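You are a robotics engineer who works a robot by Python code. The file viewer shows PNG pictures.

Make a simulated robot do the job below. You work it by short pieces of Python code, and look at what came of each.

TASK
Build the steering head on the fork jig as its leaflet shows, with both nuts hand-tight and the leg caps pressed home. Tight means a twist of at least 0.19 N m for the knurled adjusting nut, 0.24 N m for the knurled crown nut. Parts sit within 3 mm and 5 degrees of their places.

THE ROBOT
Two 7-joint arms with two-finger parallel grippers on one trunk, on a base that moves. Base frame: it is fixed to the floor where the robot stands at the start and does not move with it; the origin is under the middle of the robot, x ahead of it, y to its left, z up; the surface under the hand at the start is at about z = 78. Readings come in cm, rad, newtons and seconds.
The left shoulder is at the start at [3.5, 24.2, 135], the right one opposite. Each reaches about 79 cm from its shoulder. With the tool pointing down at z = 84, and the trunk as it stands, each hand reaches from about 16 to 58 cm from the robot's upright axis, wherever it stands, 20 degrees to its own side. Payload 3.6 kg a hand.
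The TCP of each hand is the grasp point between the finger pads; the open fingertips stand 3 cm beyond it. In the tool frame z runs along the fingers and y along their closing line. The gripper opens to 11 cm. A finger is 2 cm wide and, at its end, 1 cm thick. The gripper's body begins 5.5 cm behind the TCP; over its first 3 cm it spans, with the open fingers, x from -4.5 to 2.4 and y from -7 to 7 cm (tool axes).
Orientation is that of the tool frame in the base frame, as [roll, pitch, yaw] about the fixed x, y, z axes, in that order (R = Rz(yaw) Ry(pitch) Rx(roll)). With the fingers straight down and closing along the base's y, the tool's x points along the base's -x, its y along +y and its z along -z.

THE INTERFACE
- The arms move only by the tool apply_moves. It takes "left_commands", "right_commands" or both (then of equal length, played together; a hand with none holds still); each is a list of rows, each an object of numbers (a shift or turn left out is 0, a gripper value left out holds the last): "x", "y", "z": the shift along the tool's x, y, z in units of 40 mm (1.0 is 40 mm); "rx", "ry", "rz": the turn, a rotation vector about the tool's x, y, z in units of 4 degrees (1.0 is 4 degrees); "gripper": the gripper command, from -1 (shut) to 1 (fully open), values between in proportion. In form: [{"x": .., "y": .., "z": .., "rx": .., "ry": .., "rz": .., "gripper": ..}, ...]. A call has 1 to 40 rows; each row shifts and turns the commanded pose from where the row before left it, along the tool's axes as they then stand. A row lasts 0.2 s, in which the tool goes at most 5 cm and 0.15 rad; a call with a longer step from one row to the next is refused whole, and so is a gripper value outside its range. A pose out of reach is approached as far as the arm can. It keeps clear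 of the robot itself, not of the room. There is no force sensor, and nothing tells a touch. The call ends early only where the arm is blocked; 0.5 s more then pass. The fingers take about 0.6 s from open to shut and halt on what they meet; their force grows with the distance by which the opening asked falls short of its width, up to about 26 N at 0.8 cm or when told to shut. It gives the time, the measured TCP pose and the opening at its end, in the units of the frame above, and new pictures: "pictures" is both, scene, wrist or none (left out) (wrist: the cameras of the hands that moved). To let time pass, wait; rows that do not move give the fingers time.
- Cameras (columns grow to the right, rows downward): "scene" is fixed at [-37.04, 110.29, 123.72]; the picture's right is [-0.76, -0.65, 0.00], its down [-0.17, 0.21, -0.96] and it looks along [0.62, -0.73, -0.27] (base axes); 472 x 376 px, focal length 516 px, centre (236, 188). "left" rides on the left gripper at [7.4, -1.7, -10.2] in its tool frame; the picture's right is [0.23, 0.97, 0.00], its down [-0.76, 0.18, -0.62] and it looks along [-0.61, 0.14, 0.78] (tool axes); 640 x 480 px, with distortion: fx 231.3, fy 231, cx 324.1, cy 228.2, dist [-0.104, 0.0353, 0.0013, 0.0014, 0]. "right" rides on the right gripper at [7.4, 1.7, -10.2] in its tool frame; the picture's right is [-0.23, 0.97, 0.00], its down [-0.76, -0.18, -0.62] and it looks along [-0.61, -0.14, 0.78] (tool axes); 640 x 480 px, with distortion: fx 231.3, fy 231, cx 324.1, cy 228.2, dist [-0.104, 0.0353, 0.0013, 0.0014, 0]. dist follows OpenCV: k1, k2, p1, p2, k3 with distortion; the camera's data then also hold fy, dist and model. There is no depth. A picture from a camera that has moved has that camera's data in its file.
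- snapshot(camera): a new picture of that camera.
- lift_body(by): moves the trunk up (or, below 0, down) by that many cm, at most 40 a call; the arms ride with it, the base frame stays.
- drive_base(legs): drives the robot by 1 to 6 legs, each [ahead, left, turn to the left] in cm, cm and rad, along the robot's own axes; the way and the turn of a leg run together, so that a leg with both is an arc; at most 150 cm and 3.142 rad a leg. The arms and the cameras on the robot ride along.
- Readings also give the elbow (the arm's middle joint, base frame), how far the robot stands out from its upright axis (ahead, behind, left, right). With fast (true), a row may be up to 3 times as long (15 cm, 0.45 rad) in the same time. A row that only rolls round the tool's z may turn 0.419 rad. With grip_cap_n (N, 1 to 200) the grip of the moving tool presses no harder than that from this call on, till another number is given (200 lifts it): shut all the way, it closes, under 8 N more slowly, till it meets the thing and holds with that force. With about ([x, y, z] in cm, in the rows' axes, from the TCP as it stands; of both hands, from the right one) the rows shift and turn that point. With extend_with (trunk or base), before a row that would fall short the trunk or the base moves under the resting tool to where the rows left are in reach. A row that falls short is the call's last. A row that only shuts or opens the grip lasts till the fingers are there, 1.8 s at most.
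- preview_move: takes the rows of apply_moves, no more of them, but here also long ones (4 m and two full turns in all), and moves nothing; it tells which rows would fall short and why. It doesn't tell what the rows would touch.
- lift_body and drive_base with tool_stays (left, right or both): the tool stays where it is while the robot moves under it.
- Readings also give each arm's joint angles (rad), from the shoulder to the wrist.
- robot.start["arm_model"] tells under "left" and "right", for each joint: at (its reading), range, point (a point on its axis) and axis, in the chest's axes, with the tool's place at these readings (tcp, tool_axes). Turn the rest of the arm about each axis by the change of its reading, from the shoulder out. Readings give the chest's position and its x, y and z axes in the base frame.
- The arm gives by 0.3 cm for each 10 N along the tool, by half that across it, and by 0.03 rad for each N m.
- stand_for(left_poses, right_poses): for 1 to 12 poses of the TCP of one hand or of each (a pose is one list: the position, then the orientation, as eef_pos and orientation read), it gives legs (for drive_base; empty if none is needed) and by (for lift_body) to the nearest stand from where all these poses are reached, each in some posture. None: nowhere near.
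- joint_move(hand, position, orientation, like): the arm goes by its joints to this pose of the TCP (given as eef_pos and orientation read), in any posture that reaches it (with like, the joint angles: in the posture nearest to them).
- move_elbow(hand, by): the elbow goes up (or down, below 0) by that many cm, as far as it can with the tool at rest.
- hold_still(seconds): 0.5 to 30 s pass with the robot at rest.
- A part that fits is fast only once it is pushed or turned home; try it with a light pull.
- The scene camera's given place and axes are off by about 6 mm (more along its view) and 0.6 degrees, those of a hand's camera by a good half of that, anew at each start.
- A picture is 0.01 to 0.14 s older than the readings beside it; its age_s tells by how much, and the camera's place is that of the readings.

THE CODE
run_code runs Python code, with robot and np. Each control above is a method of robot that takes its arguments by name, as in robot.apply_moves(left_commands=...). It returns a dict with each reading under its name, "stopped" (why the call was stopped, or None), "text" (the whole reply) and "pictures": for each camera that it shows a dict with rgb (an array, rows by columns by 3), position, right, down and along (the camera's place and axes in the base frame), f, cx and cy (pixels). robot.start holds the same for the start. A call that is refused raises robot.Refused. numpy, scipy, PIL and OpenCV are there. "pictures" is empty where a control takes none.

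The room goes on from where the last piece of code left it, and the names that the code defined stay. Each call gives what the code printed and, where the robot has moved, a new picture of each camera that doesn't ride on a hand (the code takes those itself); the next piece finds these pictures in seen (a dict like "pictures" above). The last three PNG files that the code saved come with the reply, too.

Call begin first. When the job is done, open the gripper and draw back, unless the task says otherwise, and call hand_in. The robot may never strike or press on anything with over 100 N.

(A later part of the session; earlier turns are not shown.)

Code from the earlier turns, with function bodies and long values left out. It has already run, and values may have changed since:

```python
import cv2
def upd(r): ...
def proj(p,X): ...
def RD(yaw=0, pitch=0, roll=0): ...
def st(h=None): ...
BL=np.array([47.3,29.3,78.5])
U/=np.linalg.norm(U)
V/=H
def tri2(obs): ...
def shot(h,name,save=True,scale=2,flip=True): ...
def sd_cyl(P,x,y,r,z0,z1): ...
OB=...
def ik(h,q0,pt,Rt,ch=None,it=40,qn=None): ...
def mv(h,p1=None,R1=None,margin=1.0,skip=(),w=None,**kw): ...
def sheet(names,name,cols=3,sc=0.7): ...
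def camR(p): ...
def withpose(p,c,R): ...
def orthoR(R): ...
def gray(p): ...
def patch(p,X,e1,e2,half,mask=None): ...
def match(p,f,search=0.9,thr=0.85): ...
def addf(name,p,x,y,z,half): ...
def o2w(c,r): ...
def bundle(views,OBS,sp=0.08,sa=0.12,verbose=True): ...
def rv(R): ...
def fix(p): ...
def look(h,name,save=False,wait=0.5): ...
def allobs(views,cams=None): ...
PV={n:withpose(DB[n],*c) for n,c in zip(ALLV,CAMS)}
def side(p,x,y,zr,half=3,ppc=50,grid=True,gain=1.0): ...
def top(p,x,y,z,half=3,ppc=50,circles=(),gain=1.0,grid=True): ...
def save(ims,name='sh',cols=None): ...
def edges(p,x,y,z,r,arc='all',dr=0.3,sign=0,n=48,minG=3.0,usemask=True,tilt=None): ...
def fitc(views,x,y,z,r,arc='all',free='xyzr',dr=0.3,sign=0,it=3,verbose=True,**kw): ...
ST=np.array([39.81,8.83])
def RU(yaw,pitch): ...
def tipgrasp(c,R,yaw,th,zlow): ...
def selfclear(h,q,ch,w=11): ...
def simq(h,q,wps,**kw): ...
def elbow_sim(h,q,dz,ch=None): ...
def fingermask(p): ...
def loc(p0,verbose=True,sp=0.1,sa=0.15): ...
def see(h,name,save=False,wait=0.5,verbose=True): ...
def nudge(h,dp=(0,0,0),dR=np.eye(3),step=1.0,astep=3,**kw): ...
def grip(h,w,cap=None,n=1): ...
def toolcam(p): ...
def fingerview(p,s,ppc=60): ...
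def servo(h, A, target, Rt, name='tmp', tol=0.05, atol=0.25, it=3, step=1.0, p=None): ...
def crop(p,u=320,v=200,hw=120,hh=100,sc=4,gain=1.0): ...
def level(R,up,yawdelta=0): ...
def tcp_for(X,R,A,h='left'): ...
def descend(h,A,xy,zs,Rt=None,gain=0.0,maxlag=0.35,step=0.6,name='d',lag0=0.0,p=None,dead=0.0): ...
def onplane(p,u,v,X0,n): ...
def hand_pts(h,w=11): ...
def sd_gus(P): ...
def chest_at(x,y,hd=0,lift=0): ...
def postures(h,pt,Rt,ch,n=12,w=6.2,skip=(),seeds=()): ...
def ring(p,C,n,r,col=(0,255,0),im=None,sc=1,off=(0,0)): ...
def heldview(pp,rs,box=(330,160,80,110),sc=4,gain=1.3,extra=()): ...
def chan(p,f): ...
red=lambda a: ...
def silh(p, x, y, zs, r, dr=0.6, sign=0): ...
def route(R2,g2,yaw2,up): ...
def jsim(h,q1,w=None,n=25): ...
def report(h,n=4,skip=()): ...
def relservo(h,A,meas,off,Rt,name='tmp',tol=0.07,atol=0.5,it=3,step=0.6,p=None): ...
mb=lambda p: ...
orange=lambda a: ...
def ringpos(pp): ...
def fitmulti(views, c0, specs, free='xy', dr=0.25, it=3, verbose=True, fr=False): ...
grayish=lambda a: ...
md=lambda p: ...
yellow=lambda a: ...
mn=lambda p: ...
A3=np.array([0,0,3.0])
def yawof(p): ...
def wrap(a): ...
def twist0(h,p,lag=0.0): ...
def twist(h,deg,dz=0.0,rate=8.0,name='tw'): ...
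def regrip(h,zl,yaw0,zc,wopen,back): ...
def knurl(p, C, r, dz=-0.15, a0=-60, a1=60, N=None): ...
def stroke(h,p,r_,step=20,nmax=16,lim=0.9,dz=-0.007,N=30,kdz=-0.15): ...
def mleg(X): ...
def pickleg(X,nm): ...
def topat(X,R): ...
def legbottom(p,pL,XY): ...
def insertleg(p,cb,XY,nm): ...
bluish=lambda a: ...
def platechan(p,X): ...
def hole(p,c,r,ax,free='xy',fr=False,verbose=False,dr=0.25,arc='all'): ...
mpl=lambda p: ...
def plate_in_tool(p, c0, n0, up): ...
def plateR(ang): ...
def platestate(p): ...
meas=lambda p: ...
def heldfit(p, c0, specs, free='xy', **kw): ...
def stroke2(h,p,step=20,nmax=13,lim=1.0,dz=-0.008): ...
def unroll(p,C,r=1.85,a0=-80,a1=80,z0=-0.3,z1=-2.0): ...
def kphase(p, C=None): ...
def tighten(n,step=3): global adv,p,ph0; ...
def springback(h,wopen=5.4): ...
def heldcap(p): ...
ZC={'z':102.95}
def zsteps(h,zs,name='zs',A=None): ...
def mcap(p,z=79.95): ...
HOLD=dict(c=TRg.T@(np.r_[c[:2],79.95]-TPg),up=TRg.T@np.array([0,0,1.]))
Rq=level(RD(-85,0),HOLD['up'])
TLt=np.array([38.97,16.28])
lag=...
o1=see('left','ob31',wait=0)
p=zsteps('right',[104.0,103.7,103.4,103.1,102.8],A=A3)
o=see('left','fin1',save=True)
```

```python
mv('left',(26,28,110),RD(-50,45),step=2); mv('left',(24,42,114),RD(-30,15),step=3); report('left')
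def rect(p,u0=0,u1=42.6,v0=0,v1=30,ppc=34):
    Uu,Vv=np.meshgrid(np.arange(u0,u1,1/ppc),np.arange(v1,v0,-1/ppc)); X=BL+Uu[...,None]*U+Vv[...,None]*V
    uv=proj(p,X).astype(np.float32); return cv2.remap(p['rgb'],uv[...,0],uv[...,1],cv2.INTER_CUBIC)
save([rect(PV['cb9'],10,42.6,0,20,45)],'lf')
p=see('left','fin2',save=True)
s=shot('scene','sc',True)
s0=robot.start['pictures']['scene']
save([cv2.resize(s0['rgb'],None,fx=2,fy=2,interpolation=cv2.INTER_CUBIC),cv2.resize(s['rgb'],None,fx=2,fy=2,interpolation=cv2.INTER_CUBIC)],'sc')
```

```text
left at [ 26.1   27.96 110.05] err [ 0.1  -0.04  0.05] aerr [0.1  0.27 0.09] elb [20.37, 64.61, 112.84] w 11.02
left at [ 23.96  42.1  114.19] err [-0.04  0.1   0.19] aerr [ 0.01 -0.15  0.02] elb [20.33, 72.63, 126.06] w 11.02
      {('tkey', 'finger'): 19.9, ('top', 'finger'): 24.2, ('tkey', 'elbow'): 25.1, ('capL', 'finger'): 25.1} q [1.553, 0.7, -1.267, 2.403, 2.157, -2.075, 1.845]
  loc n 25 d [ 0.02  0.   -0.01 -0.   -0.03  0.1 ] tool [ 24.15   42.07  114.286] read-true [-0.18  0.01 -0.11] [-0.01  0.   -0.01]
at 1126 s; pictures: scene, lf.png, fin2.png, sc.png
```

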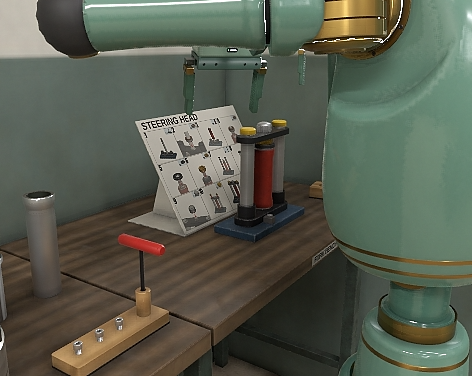

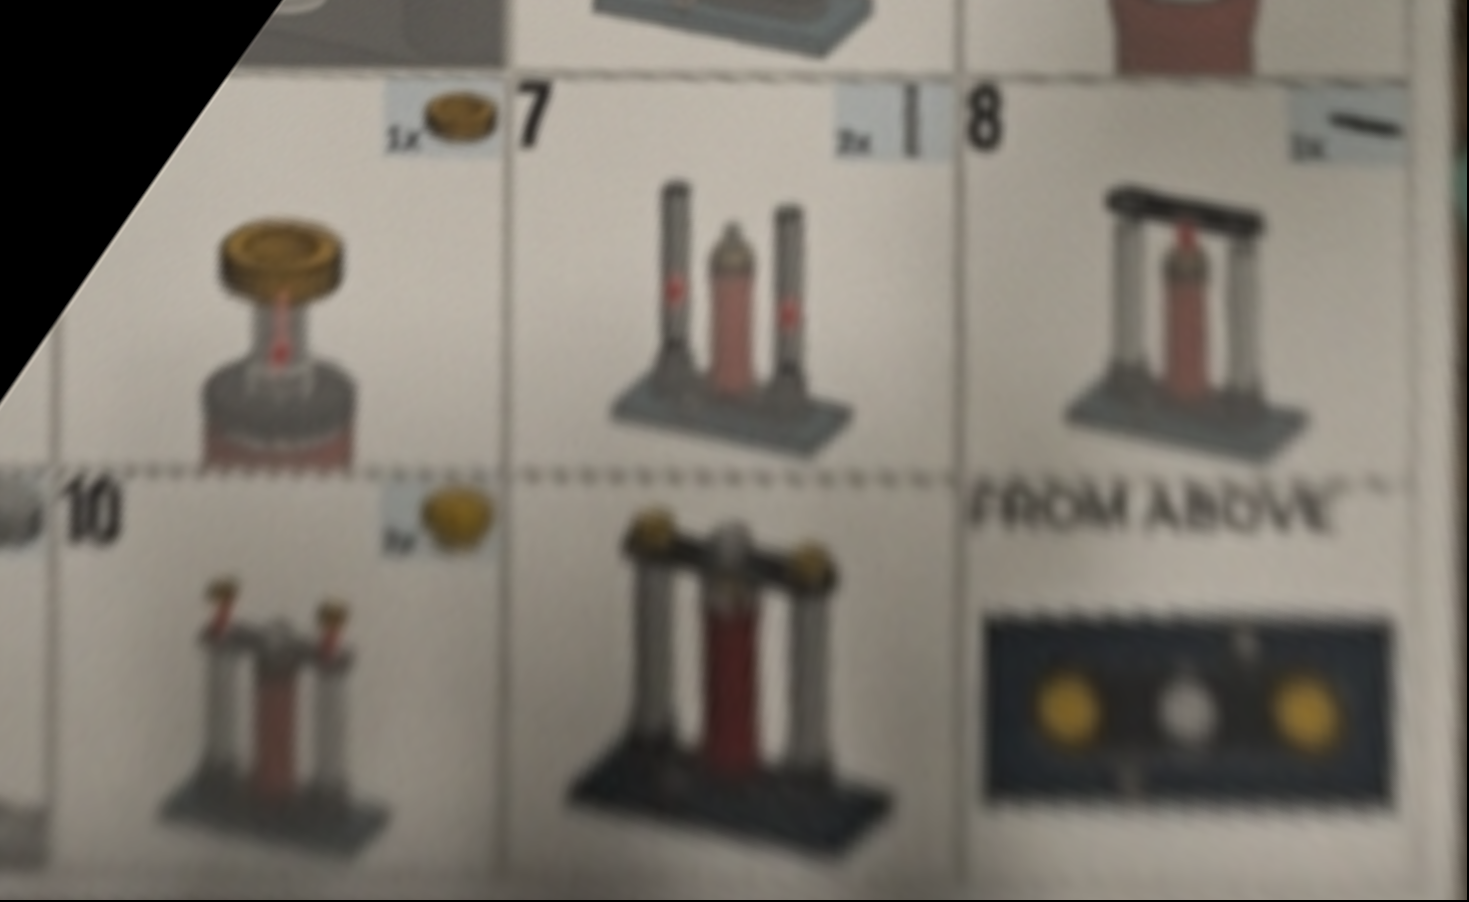

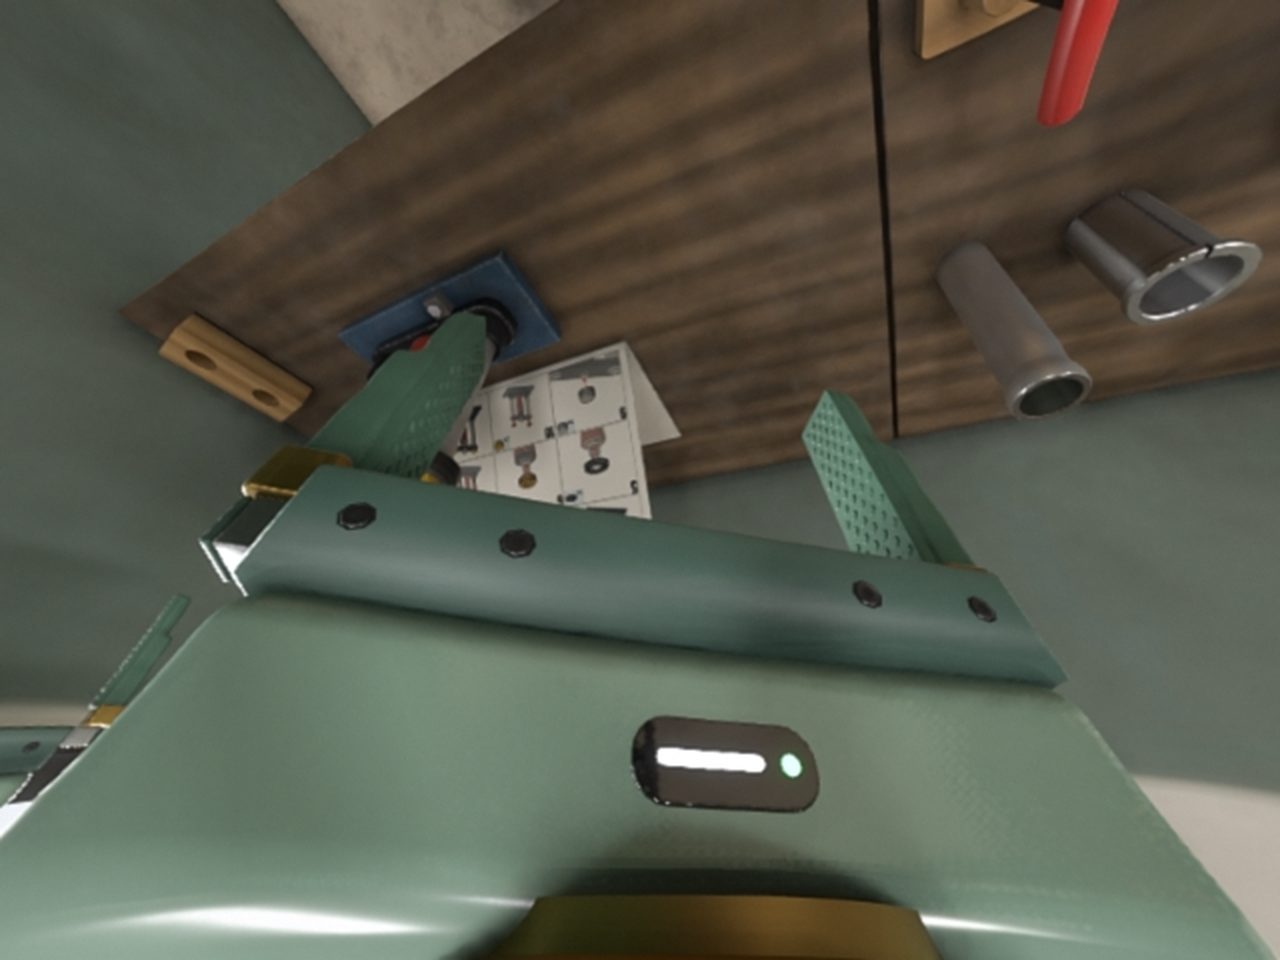

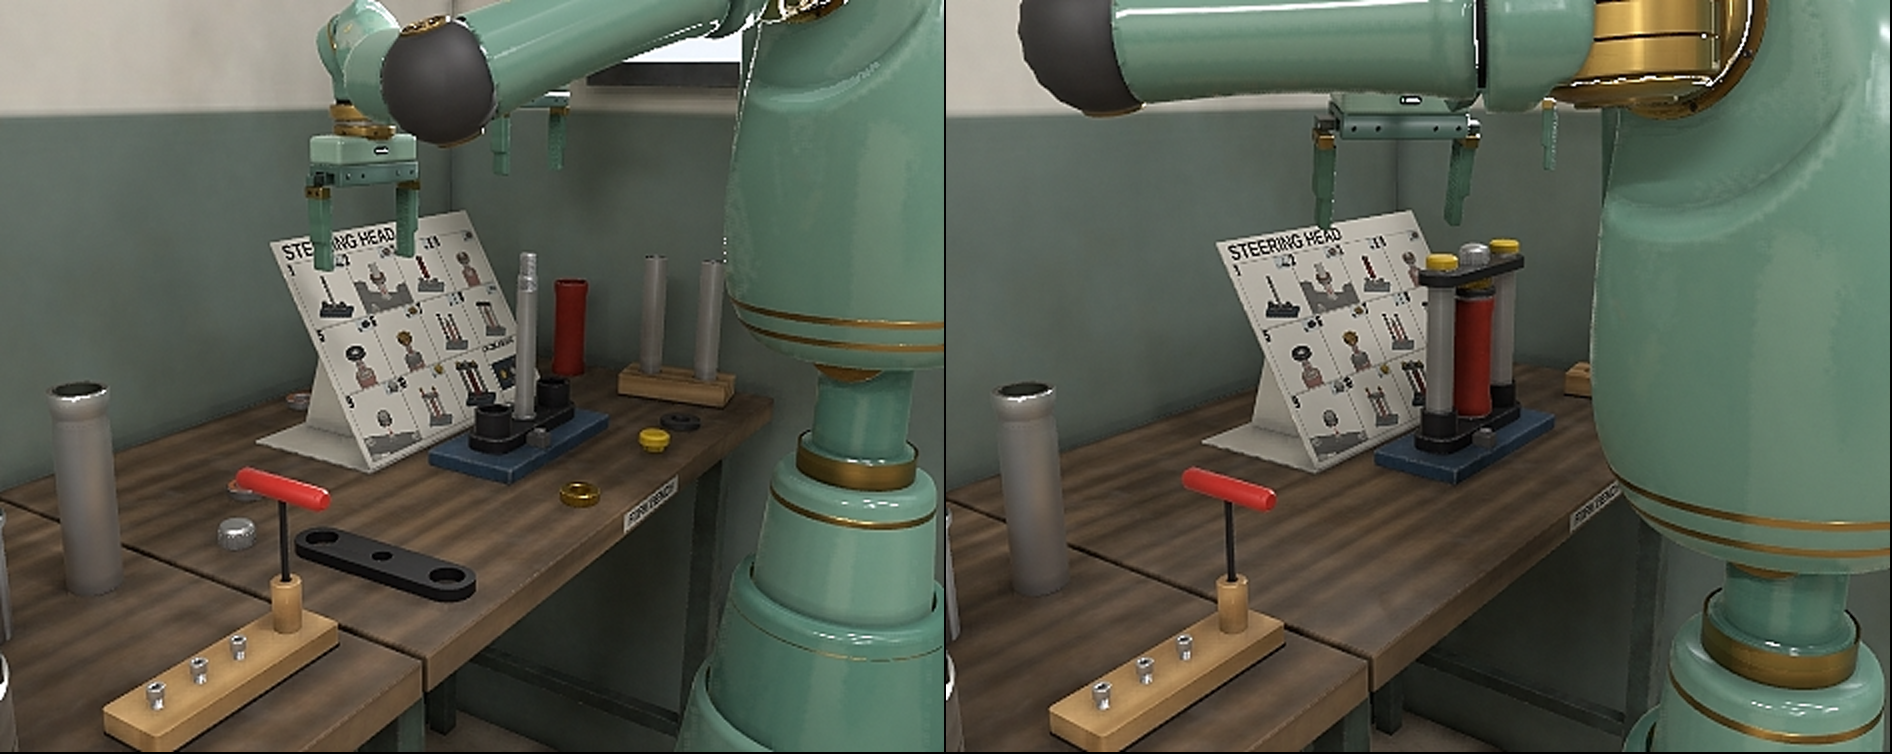

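```python
r=upd(robot.drive_base(legs=[[-12,0,0]])); print(r['stopped']); st(); report('right'); report('left')
upd(robot.hold_still(seconds=2)); s=shot('scene','sc',False); save([crop(s,265,180,75,75,6,1.2)])
```

```text
None
left p [ 12.03  42.   114.11] z [ 0.224 -0.126 -0.966] y [0.499 0.866 0.003] w 11.02 elb [8.36, 72.61, 126.09] q [1.555, 0.698, -1.271, 2.402, 2.157, -2.075, 1.845]
right p [ 18.04  -2.89 116.06] z [-0.001  0.004 -1.   ] y [0.941 0.338 0.001] w 11.0 elb [-4.16, -21.94, 131.89] q [2.002, 1.206, -1.737, 2.019, -2.072, 2.039, -1.787]
base [-22.29, 30.64, 0.002] chest [-19.05, 30.55, 127.65] out [47.0, 32.5, 49.0, 59.2] t 1127.1
      {('rwall', 'elbow'): 8.9, ('rwall', 'upper'): 13.4, ('rwall', 'fore'): 14.1, ('capR', 'finger'): 17.3} q [2.002, 1.206, -1.737, 2.019, -2.072, 2.039, -1.787]
      {('tkey', 'finger'): 20.5, ('tkey', 'body'): 26.8, ('tkey', 'elbow'): 26.9, ('tkey', 'upper'): 28.2} q [1.555, 0.698, -1.271, 2.402, 2.157, -2.075, 1.845]
at 1129 s; pictures: scene, sh.png
```

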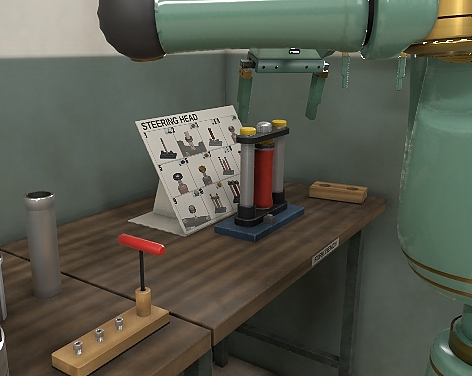

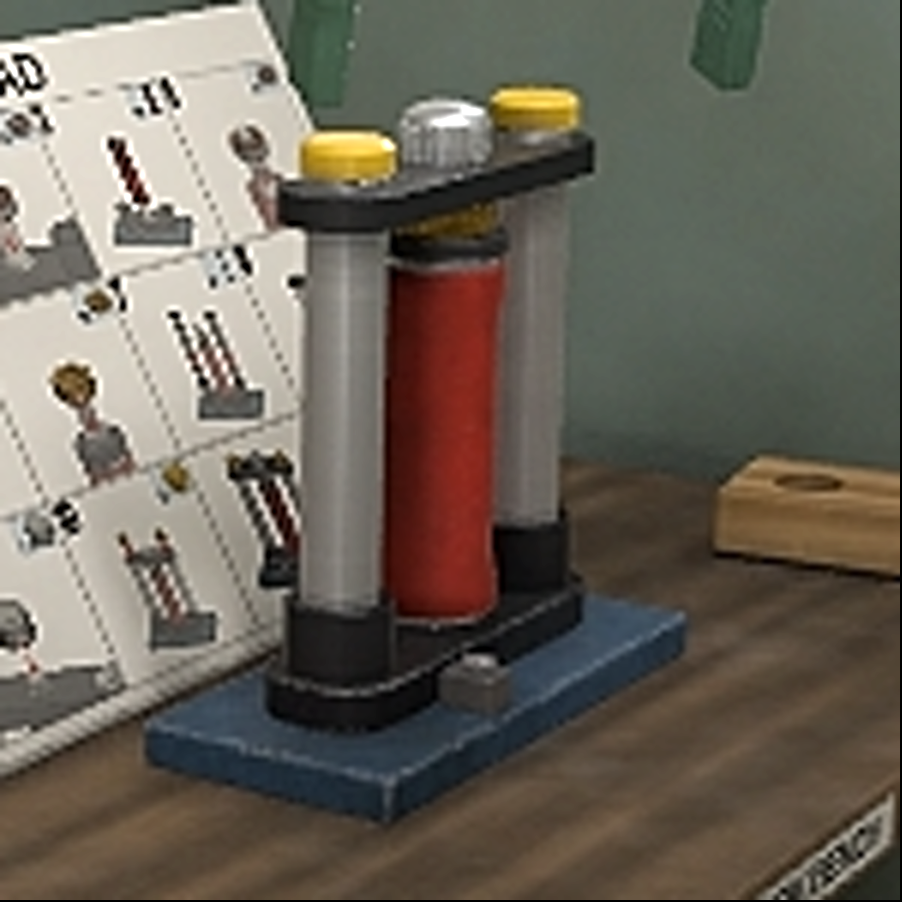

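Request:
hand_in()

```text
Handed in.
```

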